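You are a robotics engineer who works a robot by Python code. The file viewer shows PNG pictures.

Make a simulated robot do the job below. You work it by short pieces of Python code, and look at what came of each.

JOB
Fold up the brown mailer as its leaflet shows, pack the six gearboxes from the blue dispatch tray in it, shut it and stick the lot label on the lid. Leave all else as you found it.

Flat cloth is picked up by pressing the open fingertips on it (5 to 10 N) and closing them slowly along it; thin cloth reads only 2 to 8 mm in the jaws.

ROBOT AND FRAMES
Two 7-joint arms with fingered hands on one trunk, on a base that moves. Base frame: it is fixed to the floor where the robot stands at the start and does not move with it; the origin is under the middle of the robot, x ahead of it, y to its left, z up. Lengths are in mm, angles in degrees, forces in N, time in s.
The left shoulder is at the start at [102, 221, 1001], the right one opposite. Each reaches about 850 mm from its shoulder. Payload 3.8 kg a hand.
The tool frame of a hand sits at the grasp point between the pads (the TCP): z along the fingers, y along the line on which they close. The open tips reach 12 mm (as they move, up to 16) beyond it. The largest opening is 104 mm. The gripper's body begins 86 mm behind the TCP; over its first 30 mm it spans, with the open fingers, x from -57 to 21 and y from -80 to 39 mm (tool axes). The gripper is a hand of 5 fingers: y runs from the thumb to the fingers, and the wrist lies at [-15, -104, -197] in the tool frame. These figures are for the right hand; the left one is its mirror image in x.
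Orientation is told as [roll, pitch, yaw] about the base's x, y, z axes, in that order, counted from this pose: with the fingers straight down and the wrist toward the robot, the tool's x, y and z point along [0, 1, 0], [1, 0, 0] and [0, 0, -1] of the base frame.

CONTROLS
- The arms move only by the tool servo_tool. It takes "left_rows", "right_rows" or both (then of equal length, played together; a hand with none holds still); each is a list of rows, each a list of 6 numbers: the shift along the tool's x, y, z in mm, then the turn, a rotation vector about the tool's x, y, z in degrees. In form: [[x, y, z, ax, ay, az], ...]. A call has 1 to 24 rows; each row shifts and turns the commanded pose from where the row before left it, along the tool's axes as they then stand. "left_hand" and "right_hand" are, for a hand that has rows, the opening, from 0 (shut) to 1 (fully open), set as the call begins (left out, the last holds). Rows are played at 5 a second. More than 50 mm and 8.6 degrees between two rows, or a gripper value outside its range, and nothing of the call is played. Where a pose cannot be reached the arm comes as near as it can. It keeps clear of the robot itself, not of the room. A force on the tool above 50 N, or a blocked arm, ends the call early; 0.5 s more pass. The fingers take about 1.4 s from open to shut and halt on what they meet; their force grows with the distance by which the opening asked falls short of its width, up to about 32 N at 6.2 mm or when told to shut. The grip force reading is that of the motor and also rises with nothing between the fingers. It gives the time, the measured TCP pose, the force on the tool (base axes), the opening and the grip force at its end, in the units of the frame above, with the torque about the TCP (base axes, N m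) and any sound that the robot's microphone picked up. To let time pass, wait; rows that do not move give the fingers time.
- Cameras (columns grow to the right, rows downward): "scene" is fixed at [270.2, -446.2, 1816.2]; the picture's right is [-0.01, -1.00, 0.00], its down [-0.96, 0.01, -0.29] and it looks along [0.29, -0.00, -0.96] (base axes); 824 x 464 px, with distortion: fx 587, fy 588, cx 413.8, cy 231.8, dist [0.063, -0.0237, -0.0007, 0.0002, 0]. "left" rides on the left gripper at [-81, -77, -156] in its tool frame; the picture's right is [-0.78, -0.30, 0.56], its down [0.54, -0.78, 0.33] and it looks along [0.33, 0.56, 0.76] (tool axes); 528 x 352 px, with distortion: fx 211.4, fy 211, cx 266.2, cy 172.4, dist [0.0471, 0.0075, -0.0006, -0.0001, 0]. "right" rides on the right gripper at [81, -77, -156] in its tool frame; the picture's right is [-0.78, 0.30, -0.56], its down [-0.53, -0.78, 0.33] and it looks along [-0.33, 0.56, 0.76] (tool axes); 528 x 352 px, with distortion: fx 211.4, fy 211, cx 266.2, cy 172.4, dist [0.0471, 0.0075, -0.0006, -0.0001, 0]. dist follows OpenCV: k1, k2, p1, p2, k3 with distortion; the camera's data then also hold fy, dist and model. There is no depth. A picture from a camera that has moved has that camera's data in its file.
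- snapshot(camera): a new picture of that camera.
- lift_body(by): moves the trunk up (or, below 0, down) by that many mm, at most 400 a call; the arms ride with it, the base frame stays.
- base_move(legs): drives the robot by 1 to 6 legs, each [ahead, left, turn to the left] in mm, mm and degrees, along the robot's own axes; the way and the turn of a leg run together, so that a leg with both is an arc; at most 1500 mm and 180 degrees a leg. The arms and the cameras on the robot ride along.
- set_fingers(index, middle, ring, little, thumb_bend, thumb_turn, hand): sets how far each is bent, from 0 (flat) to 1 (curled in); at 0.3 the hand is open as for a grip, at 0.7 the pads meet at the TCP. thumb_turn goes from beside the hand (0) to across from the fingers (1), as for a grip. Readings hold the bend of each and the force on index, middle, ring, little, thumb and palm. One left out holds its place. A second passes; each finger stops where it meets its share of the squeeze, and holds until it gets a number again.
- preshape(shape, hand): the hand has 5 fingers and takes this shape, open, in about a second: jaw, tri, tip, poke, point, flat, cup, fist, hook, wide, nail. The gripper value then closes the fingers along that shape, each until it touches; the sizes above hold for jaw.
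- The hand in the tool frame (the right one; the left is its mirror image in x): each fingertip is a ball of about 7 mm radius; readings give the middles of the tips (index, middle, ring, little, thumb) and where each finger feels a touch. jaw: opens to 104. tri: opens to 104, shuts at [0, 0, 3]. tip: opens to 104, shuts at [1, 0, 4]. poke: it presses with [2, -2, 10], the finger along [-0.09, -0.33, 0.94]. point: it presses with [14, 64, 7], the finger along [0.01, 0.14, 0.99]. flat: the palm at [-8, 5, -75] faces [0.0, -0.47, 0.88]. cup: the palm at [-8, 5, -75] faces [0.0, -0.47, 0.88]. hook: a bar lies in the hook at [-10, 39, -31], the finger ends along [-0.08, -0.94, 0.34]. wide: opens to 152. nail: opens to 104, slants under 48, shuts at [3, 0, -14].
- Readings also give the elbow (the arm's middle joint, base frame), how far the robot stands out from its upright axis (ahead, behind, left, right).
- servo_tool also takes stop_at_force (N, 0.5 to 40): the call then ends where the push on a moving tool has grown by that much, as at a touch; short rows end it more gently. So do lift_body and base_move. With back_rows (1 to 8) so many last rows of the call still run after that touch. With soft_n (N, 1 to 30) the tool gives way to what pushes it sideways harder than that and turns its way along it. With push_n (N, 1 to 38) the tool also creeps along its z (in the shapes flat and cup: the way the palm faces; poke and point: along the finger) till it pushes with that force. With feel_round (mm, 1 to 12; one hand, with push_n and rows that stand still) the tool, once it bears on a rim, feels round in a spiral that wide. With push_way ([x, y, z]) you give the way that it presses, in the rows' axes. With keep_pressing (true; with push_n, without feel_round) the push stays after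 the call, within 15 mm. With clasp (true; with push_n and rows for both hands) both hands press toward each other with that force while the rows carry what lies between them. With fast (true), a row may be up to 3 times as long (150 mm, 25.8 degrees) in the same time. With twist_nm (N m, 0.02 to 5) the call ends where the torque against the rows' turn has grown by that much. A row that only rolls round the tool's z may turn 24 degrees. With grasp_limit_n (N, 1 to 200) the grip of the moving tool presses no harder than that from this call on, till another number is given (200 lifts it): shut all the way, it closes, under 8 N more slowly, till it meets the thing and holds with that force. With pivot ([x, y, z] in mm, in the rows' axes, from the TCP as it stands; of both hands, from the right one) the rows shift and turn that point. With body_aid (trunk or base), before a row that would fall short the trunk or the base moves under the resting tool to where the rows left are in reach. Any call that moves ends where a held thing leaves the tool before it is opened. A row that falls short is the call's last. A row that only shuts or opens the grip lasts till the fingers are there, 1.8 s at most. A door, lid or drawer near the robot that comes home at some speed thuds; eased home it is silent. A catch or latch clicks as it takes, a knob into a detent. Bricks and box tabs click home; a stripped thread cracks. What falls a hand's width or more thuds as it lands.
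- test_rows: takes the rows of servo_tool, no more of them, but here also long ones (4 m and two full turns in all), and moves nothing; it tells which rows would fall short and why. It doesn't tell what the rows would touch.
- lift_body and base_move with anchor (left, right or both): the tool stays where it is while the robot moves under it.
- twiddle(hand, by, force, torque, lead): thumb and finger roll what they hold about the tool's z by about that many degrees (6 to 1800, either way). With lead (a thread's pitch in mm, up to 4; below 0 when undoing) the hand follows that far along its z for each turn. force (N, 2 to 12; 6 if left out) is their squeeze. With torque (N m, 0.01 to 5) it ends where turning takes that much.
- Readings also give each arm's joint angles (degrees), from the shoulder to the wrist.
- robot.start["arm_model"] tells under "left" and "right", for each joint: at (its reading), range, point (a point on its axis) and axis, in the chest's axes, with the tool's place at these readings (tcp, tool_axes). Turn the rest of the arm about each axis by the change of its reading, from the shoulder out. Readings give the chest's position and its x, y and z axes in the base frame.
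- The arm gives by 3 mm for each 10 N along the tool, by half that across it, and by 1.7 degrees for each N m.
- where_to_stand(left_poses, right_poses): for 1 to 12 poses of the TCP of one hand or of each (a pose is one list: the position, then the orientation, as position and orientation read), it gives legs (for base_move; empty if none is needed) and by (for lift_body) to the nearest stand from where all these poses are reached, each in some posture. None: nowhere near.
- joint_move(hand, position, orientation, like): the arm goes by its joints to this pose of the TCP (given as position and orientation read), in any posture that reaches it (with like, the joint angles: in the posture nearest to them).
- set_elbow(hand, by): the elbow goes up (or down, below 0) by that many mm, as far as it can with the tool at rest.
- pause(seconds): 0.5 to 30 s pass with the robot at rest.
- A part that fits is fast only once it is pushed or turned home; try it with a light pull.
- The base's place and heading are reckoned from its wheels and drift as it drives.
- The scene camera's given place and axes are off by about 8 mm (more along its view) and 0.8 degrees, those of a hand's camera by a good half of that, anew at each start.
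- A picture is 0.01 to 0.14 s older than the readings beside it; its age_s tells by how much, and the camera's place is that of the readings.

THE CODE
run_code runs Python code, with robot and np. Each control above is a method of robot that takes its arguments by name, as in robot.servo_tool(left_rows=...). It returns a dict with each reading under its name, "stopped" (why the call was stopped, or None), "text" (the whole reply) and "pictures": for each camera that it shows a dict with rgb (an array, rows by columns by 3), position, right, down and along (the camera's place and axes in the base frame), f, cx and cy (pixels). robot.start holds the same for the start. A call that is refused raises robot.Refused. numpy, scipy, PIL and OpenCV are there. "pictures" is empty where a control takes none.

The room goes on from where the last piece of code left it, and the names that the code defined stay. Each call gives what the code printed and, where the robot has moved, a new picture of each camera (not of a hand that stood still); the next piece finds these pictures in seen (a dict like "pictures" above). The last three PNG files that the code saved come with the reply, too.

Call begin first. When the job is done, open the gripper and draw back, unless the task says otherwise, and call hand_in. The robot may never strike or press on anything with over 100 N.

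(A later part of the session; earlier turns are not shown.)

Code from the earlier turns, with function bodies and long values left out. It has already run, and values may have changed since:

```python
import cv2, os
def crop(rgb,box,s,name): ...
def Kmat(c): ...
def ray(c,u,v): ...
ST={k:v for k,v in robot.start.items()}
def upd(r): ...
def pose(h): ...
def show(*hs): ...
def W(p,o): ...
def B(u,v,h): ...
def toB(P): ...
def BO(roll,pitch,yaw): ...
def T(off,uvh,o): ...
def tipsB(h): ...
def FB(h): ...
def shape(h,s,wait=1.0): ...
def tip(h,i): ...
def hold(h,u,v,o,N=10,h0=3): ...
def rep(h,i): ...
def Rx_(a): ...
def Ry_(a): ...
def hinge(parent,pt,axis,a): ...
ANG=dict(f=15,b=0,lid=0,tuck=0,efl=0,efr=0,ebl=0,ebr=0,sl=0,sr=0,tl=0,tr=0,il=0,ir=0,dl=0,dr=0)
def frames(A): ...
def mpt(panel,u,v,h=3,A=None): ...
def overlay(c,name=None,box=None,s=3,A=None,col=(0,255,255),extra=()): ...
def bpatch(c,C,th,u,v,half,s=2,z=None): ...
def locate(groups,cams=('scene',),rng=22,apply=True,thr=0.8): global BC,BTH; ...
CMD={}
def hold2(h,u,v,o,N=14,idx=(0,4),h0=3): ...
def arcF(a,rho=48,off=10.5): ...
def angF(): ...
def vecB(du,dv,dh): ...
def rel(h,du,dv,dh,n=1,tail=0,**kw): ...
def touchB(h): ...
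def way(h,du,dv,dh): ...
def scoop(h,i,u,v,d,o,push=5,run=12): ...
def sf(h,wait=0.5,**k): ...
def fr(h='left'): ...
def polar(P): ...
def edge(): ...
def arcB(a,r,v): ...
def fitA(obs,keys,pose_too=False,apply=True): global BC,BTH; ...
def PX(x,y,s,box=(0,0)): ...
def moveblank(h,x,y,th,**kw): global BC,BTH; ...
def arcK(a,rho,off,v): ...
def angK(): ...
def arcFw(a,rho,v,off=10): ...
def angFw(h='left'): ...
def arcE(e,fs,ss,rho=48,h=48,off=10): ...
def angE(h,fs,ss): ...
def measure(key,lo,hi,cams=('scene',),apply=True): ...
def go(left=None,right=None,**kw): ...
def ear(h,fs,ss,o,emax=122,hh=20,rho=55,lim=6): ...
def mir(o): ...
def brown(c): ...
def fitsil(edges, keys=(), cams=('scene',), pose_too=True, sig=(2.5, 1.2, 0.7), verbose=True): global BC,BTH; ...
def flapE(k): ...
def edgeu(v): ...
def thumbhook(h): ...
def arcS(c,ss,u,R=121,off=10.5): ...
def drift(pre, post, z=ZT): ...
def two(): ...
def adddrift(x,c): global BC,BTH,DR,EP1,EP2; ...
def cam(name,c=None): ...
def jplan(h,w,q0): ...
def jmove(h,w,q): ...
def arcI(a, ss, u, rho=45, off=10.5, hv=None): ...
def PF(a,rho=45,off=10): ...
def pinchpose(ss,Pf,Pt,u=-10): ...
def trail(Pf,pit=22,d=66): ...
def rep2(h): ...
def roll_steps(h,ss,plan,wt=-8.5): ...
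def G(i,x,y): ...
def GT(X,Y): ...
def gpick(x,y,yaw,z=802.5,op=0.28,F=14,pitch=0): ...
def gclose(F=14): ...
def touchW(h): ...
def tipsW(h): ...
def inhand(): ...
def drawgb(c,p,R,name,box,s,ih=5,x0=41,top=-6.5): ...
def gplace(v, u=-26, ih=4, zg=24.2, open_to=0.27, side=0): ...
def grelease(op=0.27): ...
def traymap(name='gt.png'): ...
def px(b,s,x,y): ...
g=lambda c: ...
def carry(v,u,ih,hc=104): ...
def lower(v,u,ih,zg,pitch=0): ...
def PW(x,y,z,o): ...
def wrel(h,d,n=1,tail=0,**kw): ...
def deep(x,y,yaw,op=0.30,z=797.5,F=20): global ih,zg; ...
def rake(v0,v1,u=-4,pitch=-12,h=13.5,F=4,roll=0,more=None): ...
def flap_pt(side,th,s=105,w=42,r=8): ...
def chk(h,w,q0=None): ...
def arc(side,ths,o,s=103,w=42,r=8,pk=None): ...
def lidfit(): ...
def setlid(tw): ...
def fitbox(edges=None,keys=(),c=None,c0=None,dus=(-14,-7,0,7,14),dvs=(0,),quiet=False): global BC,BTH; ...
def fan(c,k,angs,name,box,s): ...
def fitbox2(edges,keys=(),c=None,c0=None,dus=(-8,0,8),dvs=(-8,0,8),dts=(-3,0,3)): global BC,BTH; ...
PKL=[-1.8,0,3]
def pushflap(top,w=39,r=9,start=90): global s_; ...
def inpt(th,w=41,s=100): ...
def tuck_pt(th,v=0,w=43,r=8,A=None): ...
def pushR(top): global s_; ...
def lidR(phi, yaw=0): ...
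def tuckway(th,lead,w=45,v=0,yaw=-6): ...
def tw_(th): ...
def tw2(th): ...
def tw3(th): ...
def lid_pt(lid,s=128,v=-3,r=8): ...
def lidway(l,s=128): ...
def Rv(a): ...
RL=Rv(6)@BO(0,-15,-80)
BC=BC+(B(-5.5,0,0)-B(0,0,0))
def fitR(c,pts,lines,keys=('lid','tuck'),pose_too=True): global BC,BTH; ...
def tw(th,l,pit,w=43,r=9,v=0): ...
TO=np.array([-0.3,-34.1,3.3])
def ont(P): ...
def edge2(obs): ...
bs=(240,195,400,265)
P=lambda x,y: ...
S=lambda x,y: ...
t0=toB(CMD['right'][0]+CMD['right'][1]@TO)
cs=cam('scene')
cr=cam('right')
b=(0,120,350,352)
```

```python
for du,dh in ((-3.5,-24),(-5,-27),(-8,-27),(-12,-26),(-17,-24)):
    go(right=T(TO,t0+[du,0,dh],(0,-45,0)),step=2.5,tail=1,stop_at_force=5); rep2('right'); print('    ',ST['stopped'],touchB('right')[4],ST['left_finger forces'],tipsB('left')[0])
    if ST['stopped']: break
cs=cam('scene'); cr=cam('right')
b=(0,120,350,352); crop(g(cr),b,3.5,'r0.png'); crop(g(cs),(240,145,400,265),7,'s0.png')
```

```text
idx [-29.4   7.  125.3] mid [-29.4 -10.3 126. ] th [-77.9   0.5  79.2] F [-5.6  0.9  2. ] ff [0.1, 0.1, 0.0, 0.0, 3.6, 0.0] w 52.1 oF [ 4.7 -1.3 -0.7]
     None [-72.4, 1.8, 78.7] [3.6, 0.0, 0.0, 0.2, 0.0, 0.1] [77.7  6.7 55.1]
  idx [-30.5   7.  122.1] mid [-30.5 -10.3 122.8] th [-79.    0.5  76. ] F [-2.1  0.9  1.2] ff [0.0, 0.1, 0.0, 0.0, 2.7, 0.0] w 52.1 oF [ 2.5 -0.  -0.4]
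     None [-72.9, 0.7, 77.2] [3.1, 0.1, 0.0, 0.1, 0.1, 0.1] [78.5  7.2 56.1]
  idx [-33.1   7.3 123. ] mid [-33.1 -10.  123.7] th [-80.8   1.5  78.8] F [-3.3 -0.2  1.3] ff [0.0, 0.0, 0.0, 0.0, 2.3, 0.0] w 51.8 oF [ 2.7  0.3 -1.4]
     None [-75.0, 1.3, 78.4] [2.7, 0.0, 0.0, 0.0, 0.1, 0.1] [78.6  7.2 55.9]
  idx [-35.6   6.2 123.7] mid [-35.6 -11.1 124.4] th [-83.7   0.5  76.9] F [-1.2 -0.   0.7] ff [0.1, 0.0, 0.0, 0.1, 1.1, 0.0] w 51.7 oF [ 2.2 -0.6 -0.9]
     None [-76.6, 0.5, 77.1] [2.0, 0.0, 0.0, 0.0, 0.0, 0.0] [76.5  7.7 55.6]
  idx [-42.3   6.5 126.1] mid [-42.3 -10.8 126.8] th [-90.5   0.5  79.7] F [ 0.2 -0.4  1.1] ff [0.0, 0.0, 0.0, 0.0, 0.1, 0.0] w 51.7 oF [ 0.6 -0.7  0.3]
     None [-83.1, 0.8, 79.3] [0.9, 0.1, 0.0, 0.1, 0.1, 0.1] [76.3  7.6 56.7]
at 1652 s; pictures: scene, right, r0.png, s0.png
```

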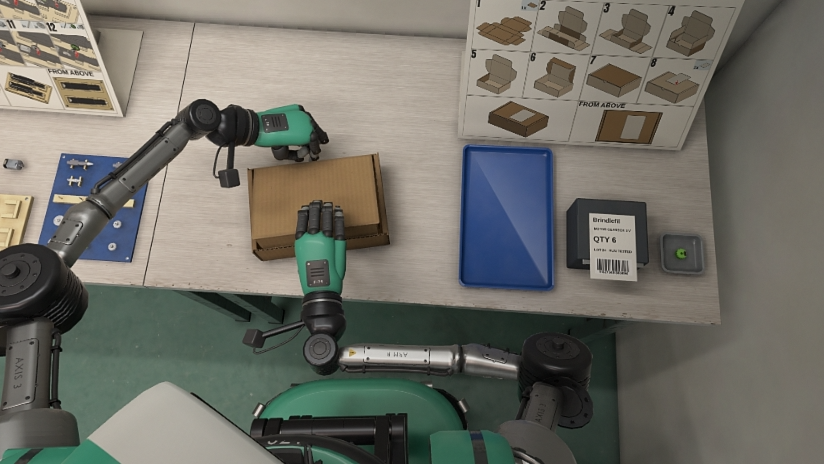

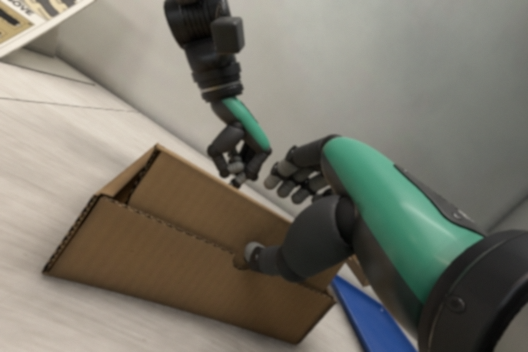

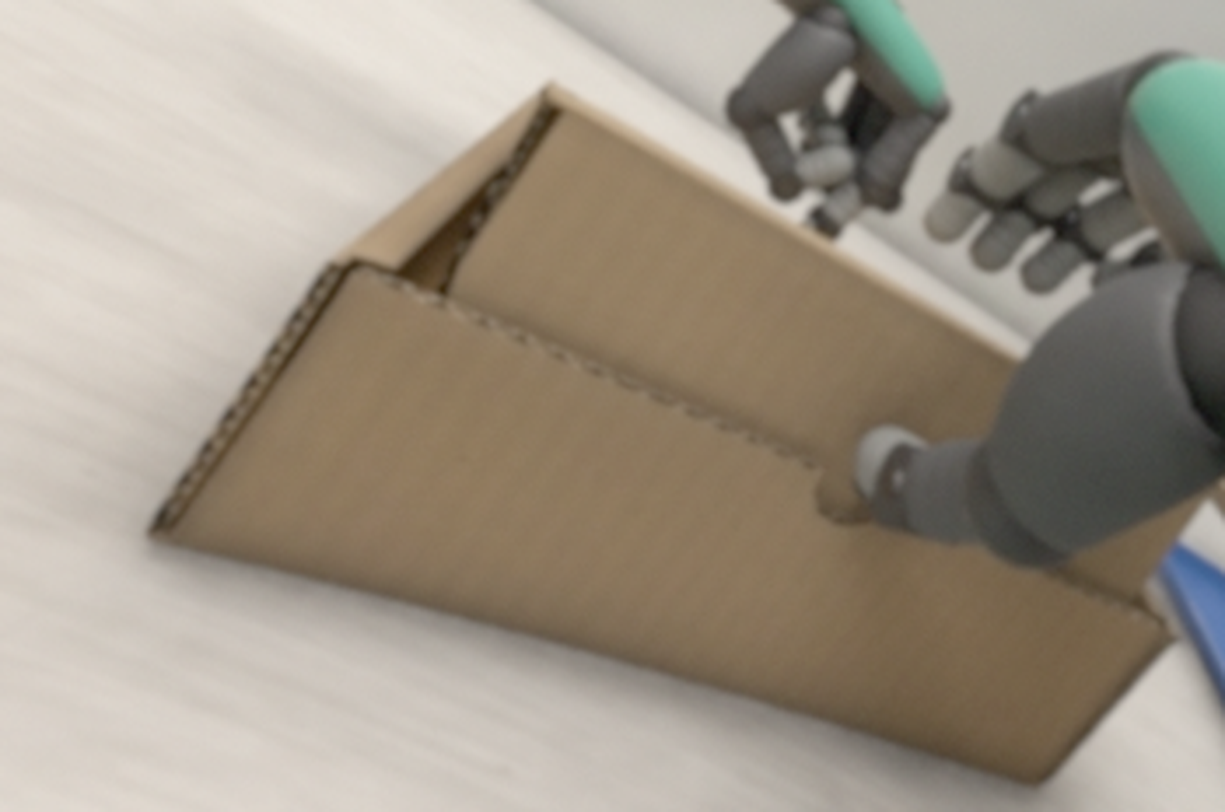

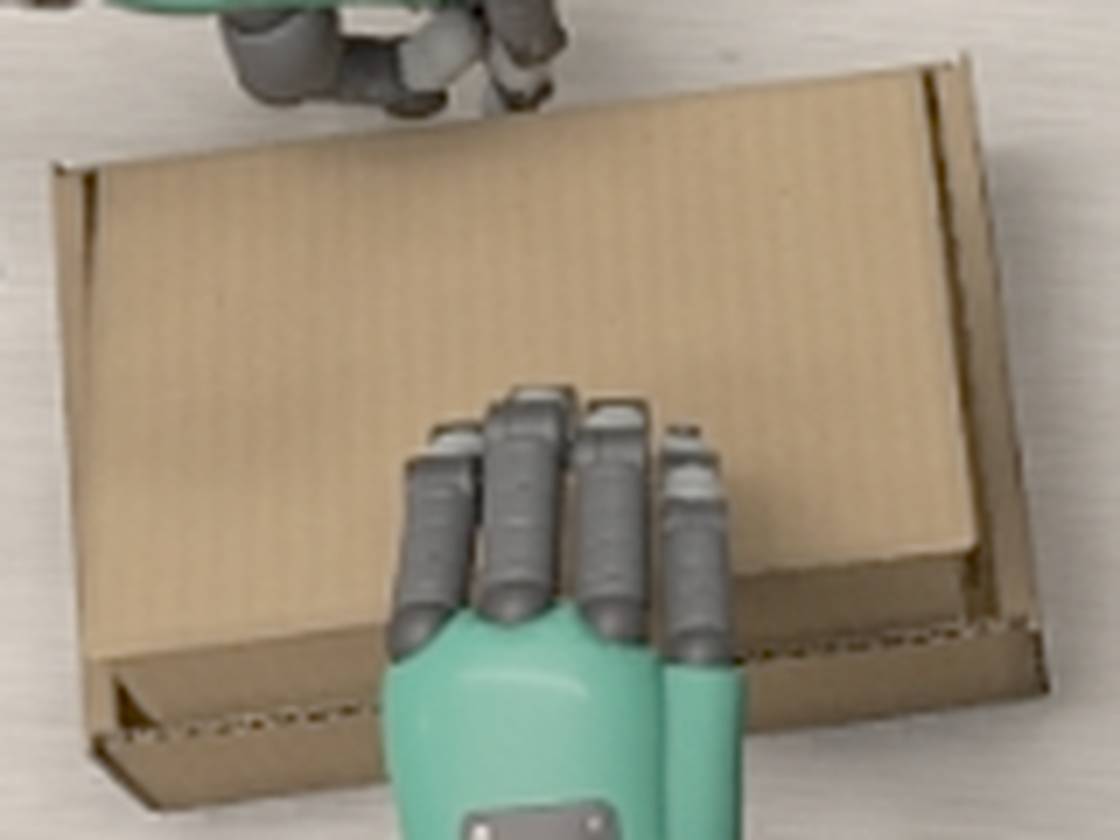

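```python
go(left=T(PKL,(105,5,62),RL),step=8); go(left=T(PKL,(105,60,130),RL),step=20); go(left=T(PKL,(40,230,120),BO(0,-5,-75)),step=25,tail=1)
p,R=pose('right'); go(right=(p+(B(-10,0,25)-B(0,0,0)),R),step=8)
FO=np.array([-2.5,33,4]); go(right=T(FO,(-52,-3,135),(0,-12,0)),step=8,astep=4,tail=2); rep2('right')
cs=cam('scene'); cr=cam('right'); cl=cam('left')
ANG['lid']=76; ANG['tuck']=98
fitbox2([('base',(-77.5,-110),(-77.5,110)),('sl',(-75,182),(75,182)),('sr',(-75,-182),(75,-182)),('lid',(142,-100),(142,100))],c=cs,c0=(BC[0]-3,BC[1],7),dus=(-3,0,3),dvs=(-3,0,3),dts=(-1,0,1))
overlay(cs,'s.png',box=(230,130,420,280),s=5); overlay(cr,'r.png',box=(40,60,380,330),s=3); overlay(cl,'l.png',box=(200,0,500,220),s=3.5)
```

```text
idx [-52.7   6.1 134. ] mid [-52.2 -11.2 134.6] th [-118.3   -0.2  121.2] F [ 0.8 -0.2  0.1] ff [0.0, 0.0, 0.0, 0.0, 0.1, 0.0] w 51.7 oF [-0.  -0.8  0. ]
box [ 621.  -275.7  782.6] 6.53 0.225 {}
at 1660 s; pictures: scene, right, left, s.png, r.png, l.png
```

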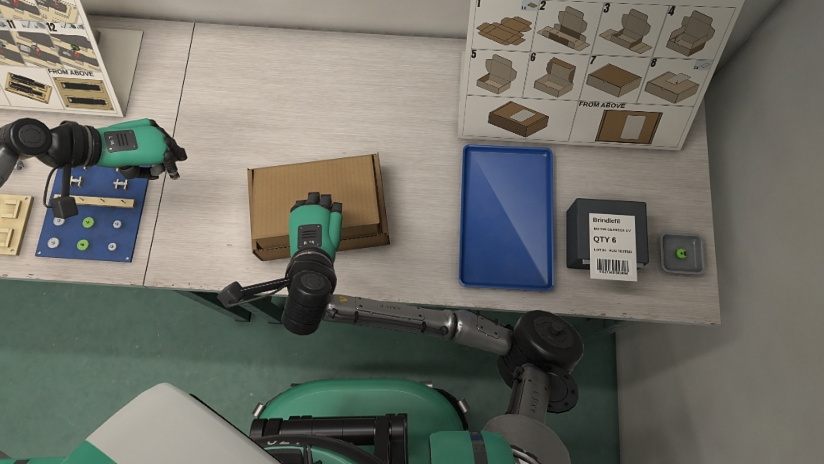

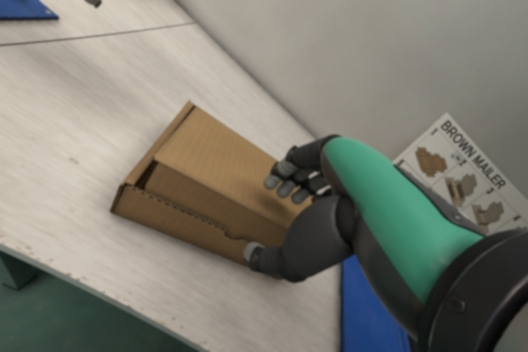

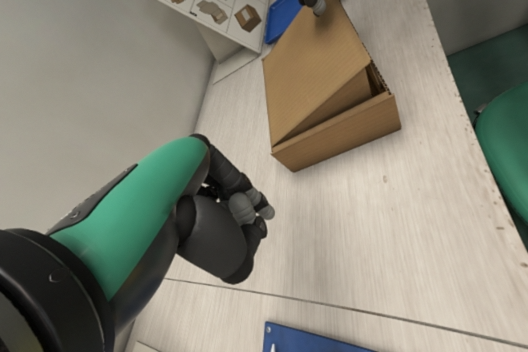

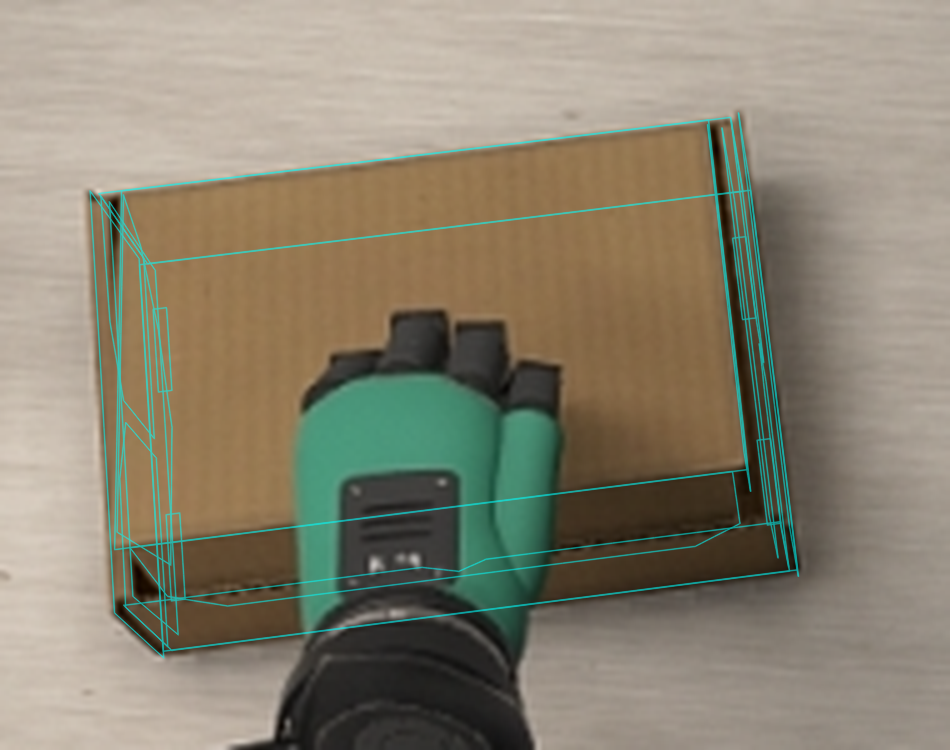

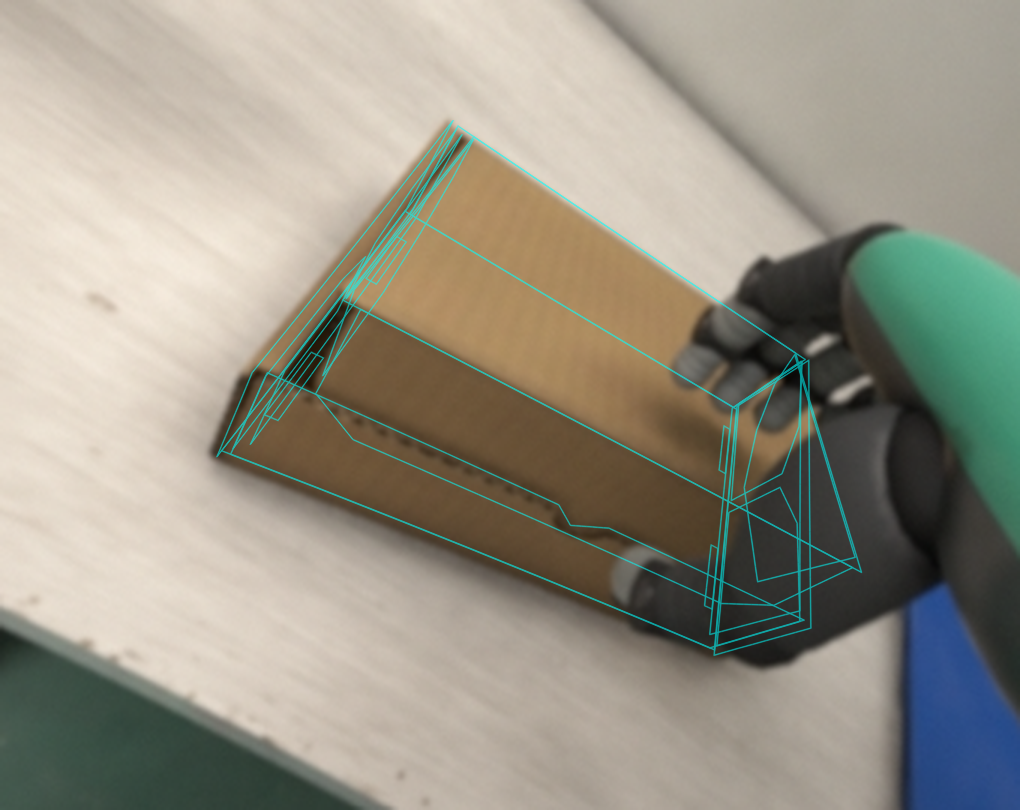

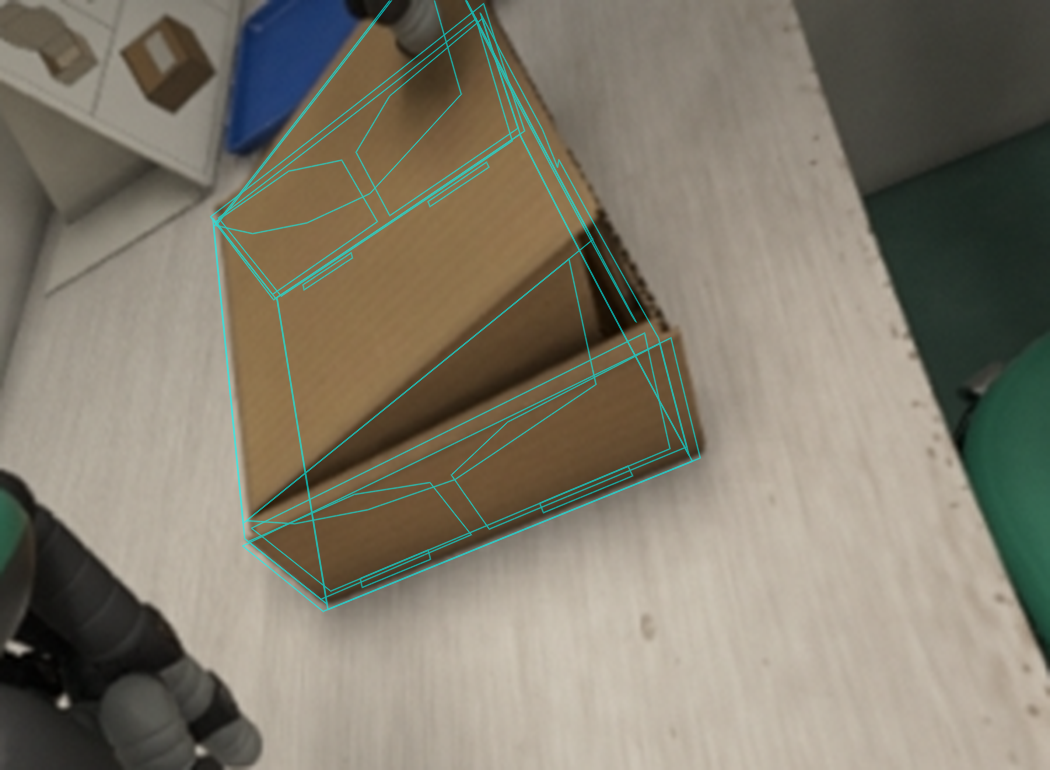

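```python
go(right=T(FO,lid_pt(71,126,v=0),(0,-6,0)),step=6,tail=1,stop_at_force=4); rep2('right')
for l in (74,76,78,80,82,84,86,88,89.5):
    go(right=T(FO,lid_pt(l,126,v=0,r=7),(0,-6,0)),step=2.5,tail=1,stop_at_force=9); print(l,ST['stopped'],ST.get('heard') if 'heard' in ST['text'] else '',end=''); rep2('right')
    if ST['stopped']: break
print(touchB('right'))
cs=cam('scene'); cr=cam('right'); cl=cam('left')
crop(g(cs),(230,130,420,280),5,'s.png'); crop(g(cr),(40,60,380,330),3,'r.png'); crop(g(cl),(200,0,500,220),3.5,'l.png')
```

```text
idx [-39.1   9.7 118.6] mid [-38.7  -7.6 119.1] th [-105.7    3.6  112.2] F [-0.4  0.1  0.4] ff [0.0, 0.1, 0.1, 0.0, 0.0, 0.0] w 51.7 oF [ 0.2 -1.3 -0.1]
74 None   idx [-41.2   9.2 110.7] mid [-40.7  -8.1 111.2] th [-107.8    3.1  104.3] F [1.1 0.4 0.9] ff [0.0, 0.0, 0.0, 0.1, 0.1, 0.0] w 51.7 oF [ 1.7  0.1 -0.1]
76 None   idx [-42.8   8.5 108. ] mid [-42.3  -8.8 108.5] th [-109.4    2.4  101.6] F [ 0.1 -1.1  2. ] ff [0.0, 1.6, 0.1, 0.0, 0.1, 0.0] w 52.1 oF [-0.1  0.1  0.3]
78 None   idx [-44.8   8.9 104.7] mid [-43.1  -7.8 104.8] th [-111.4    2.8   98.5] F [ 0.2 -1.8  1.5] ff [0.0, 1.2, 0.1, 0.0, 0.1, 0.0] w 51.8 oF [-0.2  0.5  0.7]
80 None   idx [-46.6   9.5  98.6] mid [-47.3  -7.7  99.1] th [-113.2    3.6   92.4] F [-0.1 -0.2  0.8] ff [0.0, 0.4, 0.0, 0.0, 0.1, 0.0] w 51.8 oF [-0.7  0.3  0.3]
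82 None   idx [-45.4  10.1  95.5] mid [-45.1  -6.9  96.6] th [-112.     4.    89.1] F [-0.6  0.8  1.9] ff [0.1, 2.2, 0.0, 0.0, 0.0, 0.0] w 51.7 oF [ 0.5 -0.1  0.6]
84 None   idx [-48.1   6.2  91.1] mid [-46.5 -10.7  91.5] th [-114.6    0.2   84.4] F [-0.4 -0.2  2.8] ff [0.0, 3.0, 0.0, 0.0, 0.0, 0.0] w 52.0 oF [-0.4 -1.5 -0.8]
86 None   idx [-48.9   7.4  86. ] mid [-47.4  -9.5  86.4] th [-115.5    1.4   79.3] F [0.7 0.  3.1] ff [0.0, 3.1, 0.0, 0.0, 0.0, 0.0] w 52.0 oF [-0.2 -0.2  0.9]
88 None   idx [-47.6   8.1  82.5] mid [-48.2  -9.4  83.5] th [-114.2    2.    76.1] F [ 0.4 -0.6  2.7] ff [0.0, 2.1, 0.0, 0.0, 0.0, 0.1] w 52.0 oF [-0.1 -0.5 -0.1]
89.5 None   idx [-49.7   8.7  79. ] mid [-50.9  -8.5  79.3] th [-116.3    2.7   72.6] F [0.1 0.4 2.9] ff [0.1, 1.1, 0.1, 0.1, 0.0, 0.0] w 51.6 oF [-0.4 -0.2  0. ]
[None, [-50.3, -6.0, 71.3], None, None, None]
at 1670 s; pictures: scene, right, s.png, r.png, l.png
```

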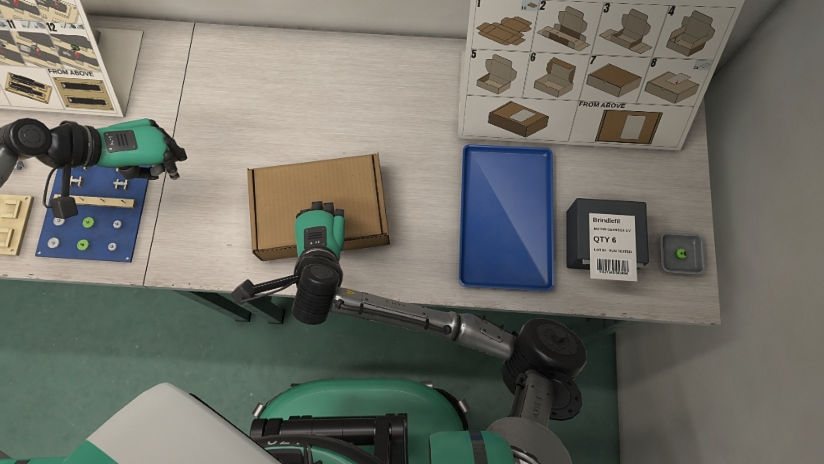

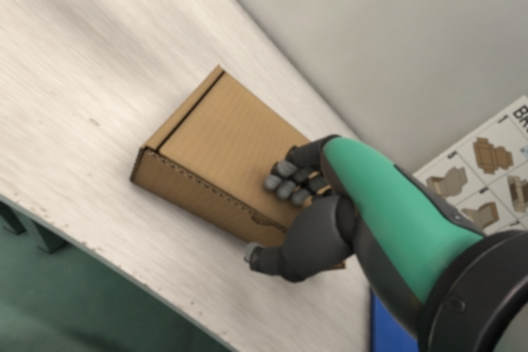

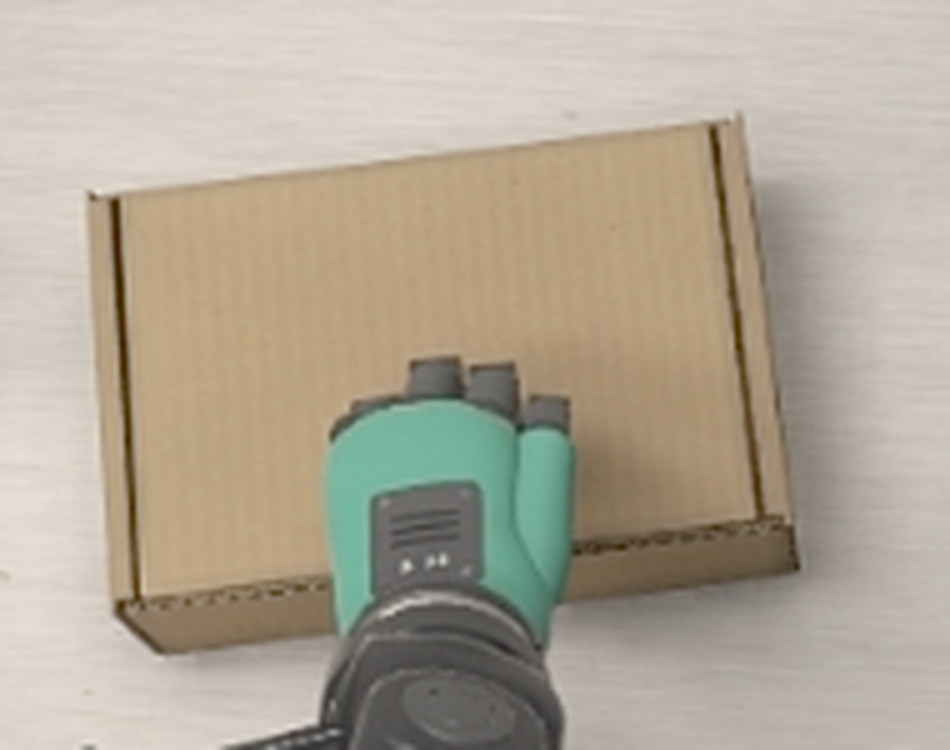

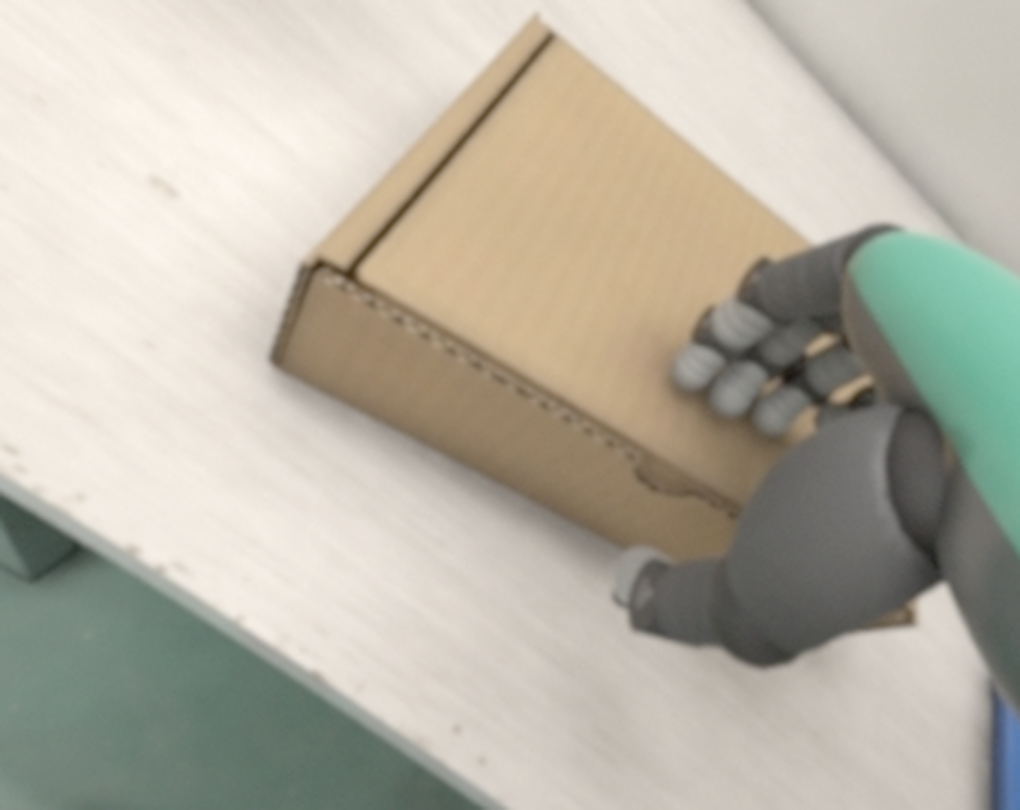

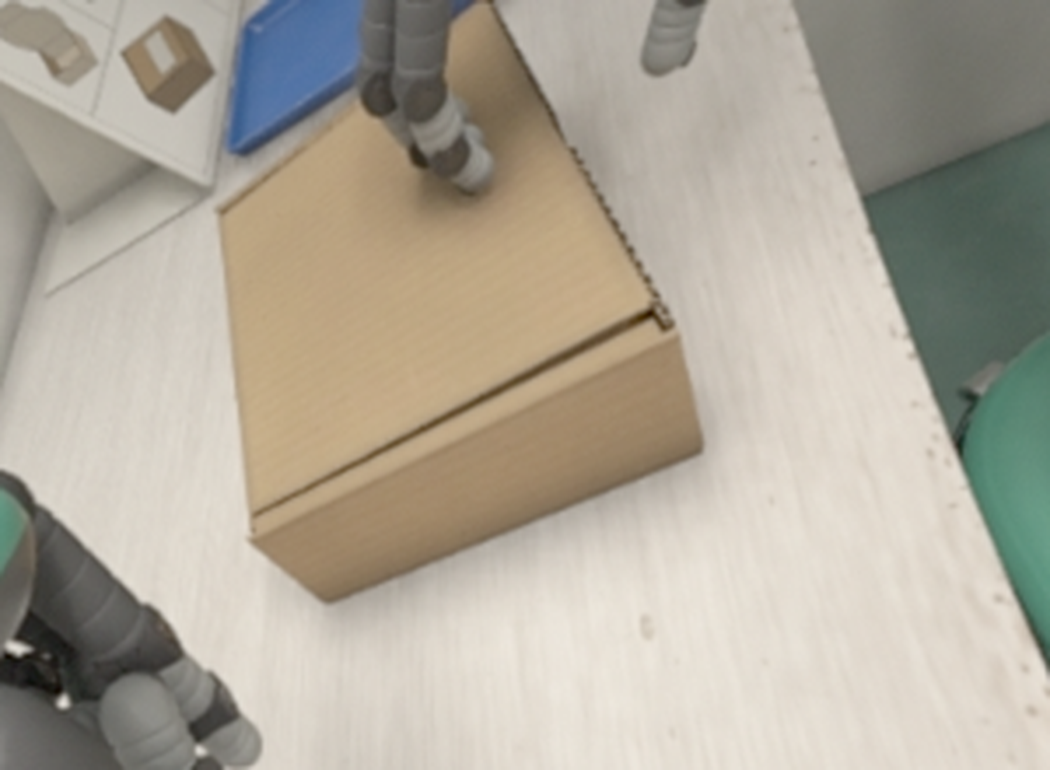

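```python
for l in (90.3,91,91.7,92.4,93.1):
    go(right=T(FO,lid_pt(l,126,v=0,r=7),(0,-6,0)),step=2,tail=2,stop_at_force=9); print(l,ST['stopped'],ST.get('heard') if 'heard' in ST['text'] else '',end=''); rep2('right'); print('   ',touchB('right')[:3])
    if ST['stopped'] or FB('right')[2]>7: break
cl0=cam('left'); crop(g(cl0),(240,20,440,190),5,'l0.png')
wrel('right',[0,0,30],n=5,tail=2); upd(robot.pause(seconds=3))
cs=cam('scene'); cr=cam('right'); cl=cam('left')
crop(g(cr),(40,60,380,330),3,'r.png'); crop(g(cl),(240,20,440,190),5,'l.png')
```

```text
90.3 None   idx [-50.4   8.9  78. ] mid [-51.   -8.   77.8] th [-117.     2.8   71.6] F [-1.5 -0.   1.7] ff [0.0, 2.5, 0.0, 0.1, 0.0, 0.1] w 51.6 oF [-1.1  0.2 -0.1]
    [None, [-49.8, -6.1, 70.6], None]
91 None   idx [-50.3   9.2  75.5] mid [-50.8  -7.7  75.3] th [-116.9    3.1   69.1] F [-1.3  0.4  1.9] ff [0.0, 1.4, 0.0, 0.0, 0.0, 0.0] w 52.0 oF [-0.1  1.3  0.2]
    [None, [-49.6, -6.0, 67.8], None]
91.7 None   idx [-49.9   9.3  74.2] mid [-48.9  -7.9  74.8] th [-116.5    3.2   67.8] F [-1.7 -0.3  1.2] ff [0.0, 1.0, 0.0, 0.1, 0.0, 0.0] w 52.2 oF [-0.5  1.1 -0.1]
    [None, [-48.3, -5.3, 66.1], None]
92.4 None   idx [-50.    7.6  73.2] mid [-50.4  -9.5  72.8] th [-116.6    1.5   66.8] F [ 0.1 -0.8  1.2] ff [0.1, 1.5, 0.0, 0.0, 0.0, 0.1] w 51.6 oF [-0.8 -0.1  0.3]
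    [None, [-50.1, -6.3, 64.6], None]
93.1 None   idx [-50.9   8.9  72. ] mid [-49.1  -8.1  73.6] th [-117.5    2.8   65.6] F [-0.5  2.1  3.1] ff [0.0, 3.3, 0.0, 0.1, 0.0, 0.0] w 52.3 oF [ 0.5 -0.5  0.9]
    [None, [-49.5, -5.7, 64.2], None]
at 1679 s; pictures: scene, right, l0.png, r.png, l.png
```

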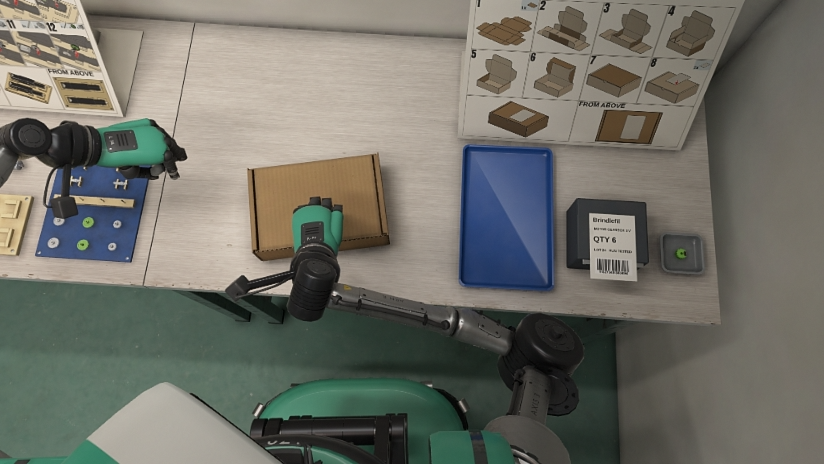

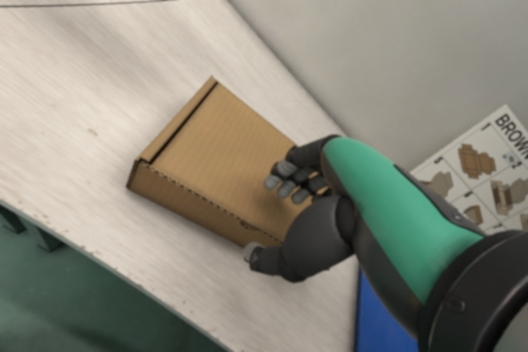

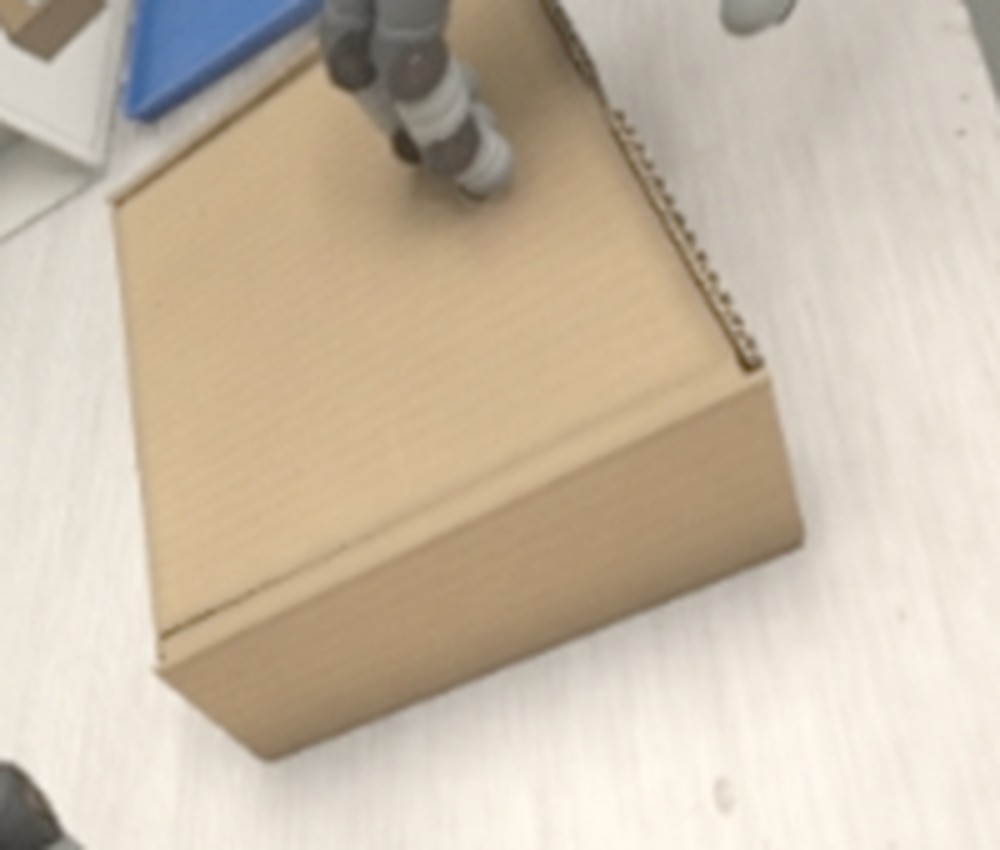

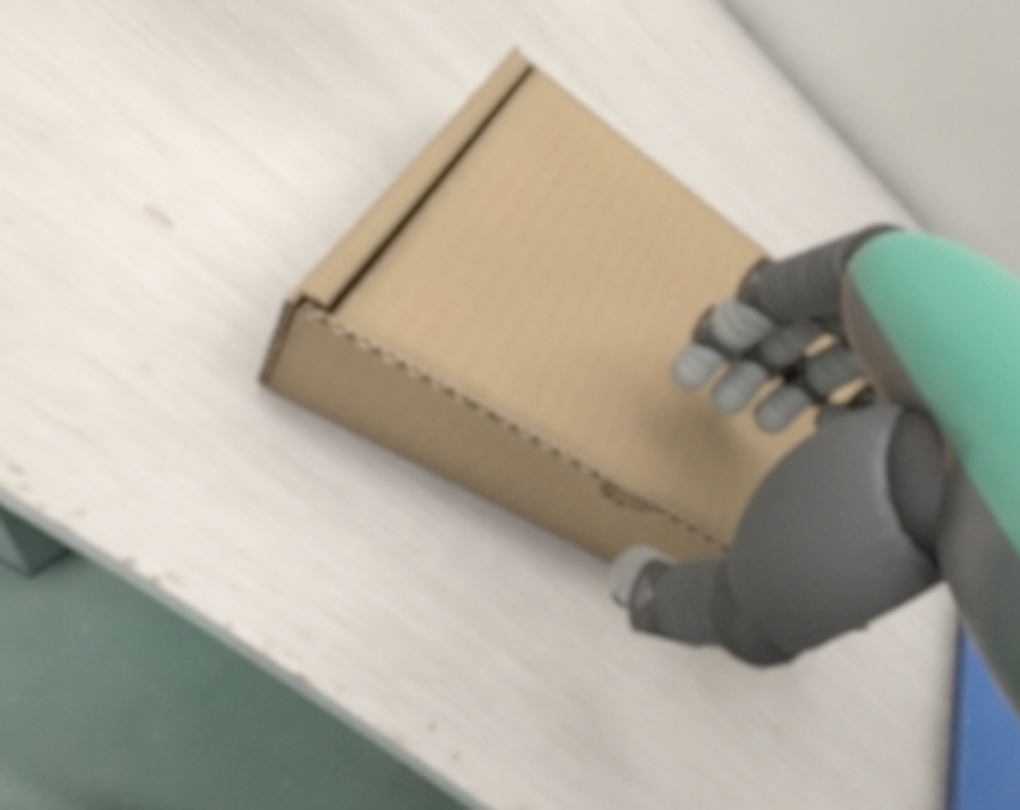

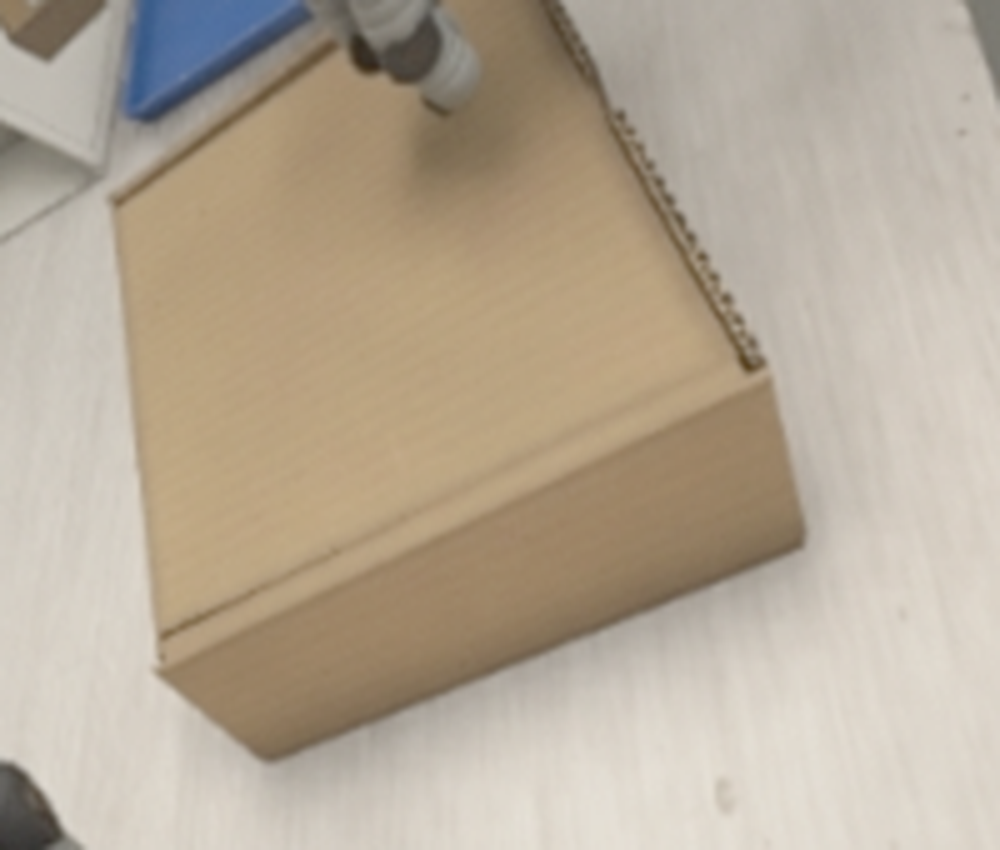

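```python
go(right=W([560,-330,990],[0,-10,5]),step=30)
go(left=T(PKL,(30,230,190),BO(0,-5,-70)),step=30)
r=upd(robot.base_move(legs=[[-110,-70,0]])); CMD.clear(); print(r['stopped'],ST['robot x, y, heading']); show('right'); show('left')
for w in (W([520,-620,1010],[0,-20,-10]),W([480,-760,980],[0,-35,-10]),W([490,-790,868],[0,-90,0]),W([490,-790,868],[0,-75,0]),W([575,-280,880],[0,-70,6])):
    chk('right',w); chk('right',w,q0=[30,30,-60,100,-60,-60,90])
cs=cam('scene'); crop(g(cs),(540,170,720,300),6,'s.png'); crop(g(cs),(560,40,720,160),7,'s2.png')
```

```text
STOPPED: stopped in leg 1: the robot was blocked (the scanner: something stands in the base's way); the commanded pose is now the measured one
stopped in leg 1: the robot was blocked (the scanner: something stands in the base's way); the commanded pose is now the measured one [66.9, -321.7, -0.3]
right p [ 514.  -359.6  990.5] o [ 0.1 -9.9  4.9] F [-0.2 -0.3  0.1] w 51.8 ff [0.1, 0.1, 0.1, 0.1, 0.1, 0.1] q [52, 30, -54, 130, 19, -100, 59]
left p [579.9 -73.5 972.5] o [  0.   -5.3 -63.5] F [0.2 0.1 0.8] w 0.0 ff [0.0, 0.1, 0.0, 0.0, 0.1, 0.1] q [97, 70, -96, 97, 120, -53, -48]
right [  4.  42.   8. 141.  21. -82.  35.] 0.0 0.0 elbow [ 120.8 -741.6  971.1]
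right [  2.  51.   7. 141.  24. -79.  42.] 0.0 0.0 elbow [ 116.6 -772.7 1004.4]
right [-18.  16.  41. 136.  41. -51.  -7.] 0.0 0.0 elbow [   8.4 -642.7  926.1]
right [ 36. 121. -68. 136. -34. -36. 137.] 0.0 0.0 elbow [  44.8 -807.4 1300.2]
right [  33.   69.  -93.   76.  -90. -102.  171.] 3.2 2.2 elbow [ 156.8 -805.5 1067.9]
right [  32.   69.  -93.   76.  -90. -102.  171.] 3.2 2.2 elbow [ 156.6 -805.5 1067.8]
right [ 27.  80. -85.  89. -91. -86. 171.] 0.0 0.0 elbow [ 129.4 -825.9 1114. ]
right [ 16.  80. -72.  89. -93. -84. 171.] 0.0 0.0 elbow [ 121.1 -825.5 1109.9]
right [  55.   19. -104.   91.  -62.  -87.  115.] 0.0 0.0 elbow [ 311.3 -610.7  993.2]
right [ 30.  18. -75.  91. -84. -67. 108.] 0.0 0.0 elbow [ 225.3 -609.3  928.8]
at 1685 s; pictures: scene, right, left, s.png, s2.png
```

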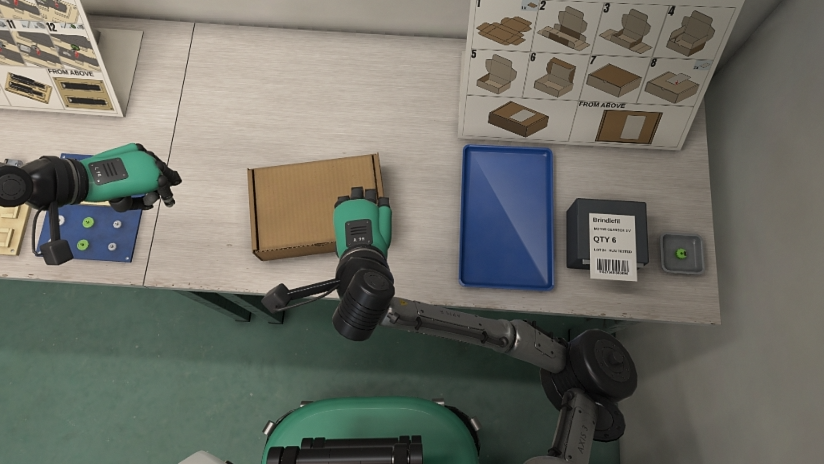

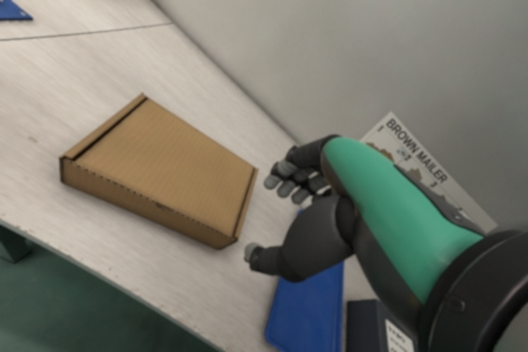

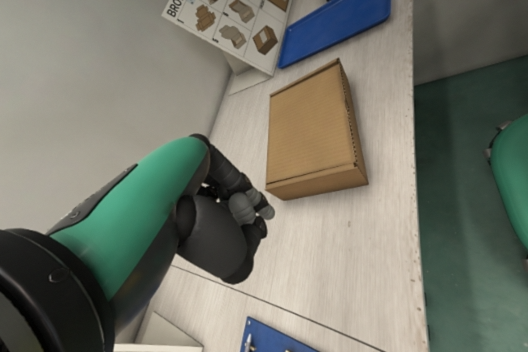

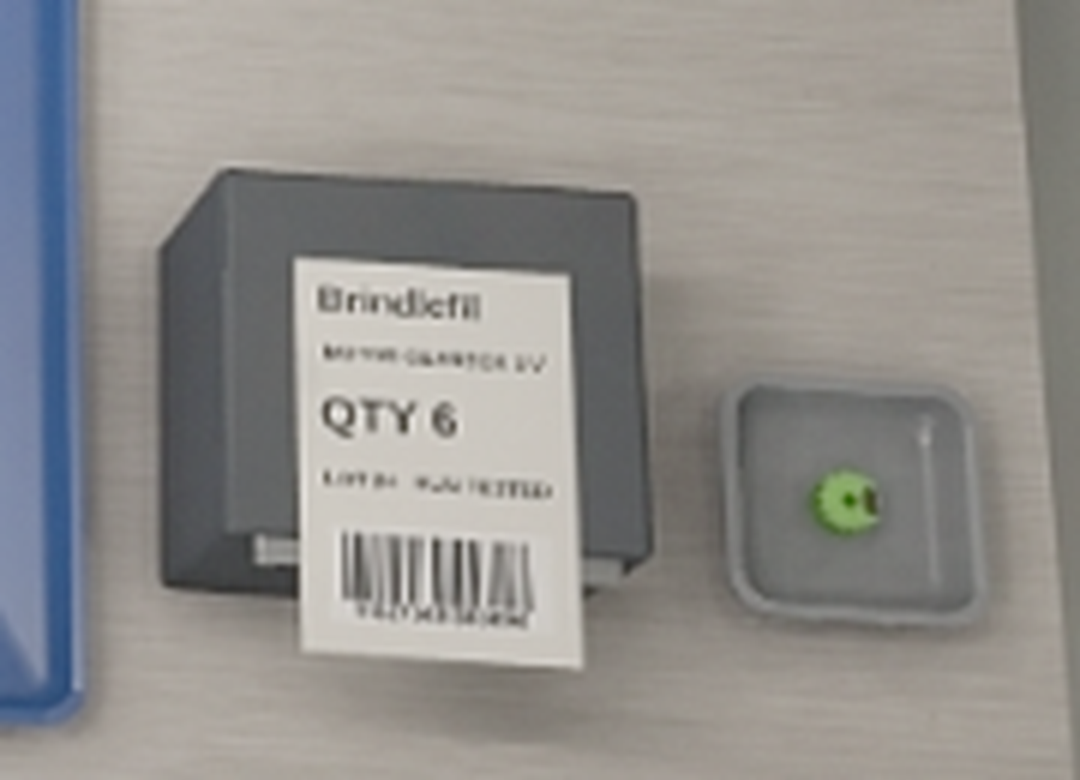

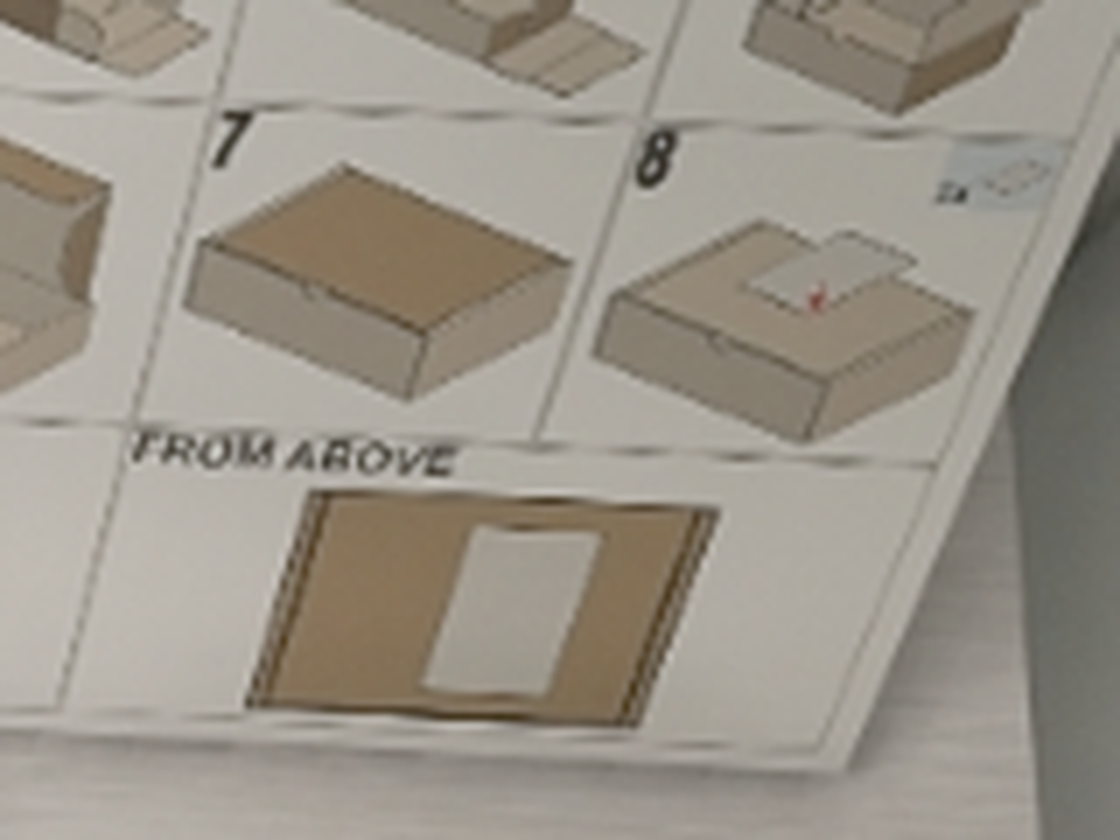

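```python
S=lambda x,y: px((560,40),7,x,y)
def und(c,pts): return cv2.undistortPoints(np.array(pts,float).reshape(-1,1,2),Kmat(c),np.array(c['dist'],float)).reshape(-1,2)
bx=und(cs,[S(311,491),S(719,510),S(638,727),S(248,707)]); lb=und(cs,[S(474,526),S(602,532),S(546,695),S(423,687)])
H=cv2.getPerspectiveTransform(bx.astype(np.float32),np.array([[77,118],[77,-118],[-77,-118],[-77,118]],np.float32))
q=cv2.perspectiveTransform(lb.reshape(-1,1,2).astype(np.float32),H).reshape(-1,2); print(q,q.mean(0))
# average several frames for less grain
ims=[cam('scene')['rgb'].astype(float) for i in range(6)]; av=np.mean(ims,0).astype(np.uint8)
crop(av,(475,92,675,152),7,'s.png')
print(ST['stands out'])
```

```text
[[ 58.6  18.1]
 [ 58.6 -56.3]
 [-57.2 -57.1]
 [-55.9  17.2]] [  1.  -19.5]
[576.0, 392.0, 551.0, 413.0]
at 1685 s; pictures: s.png
```

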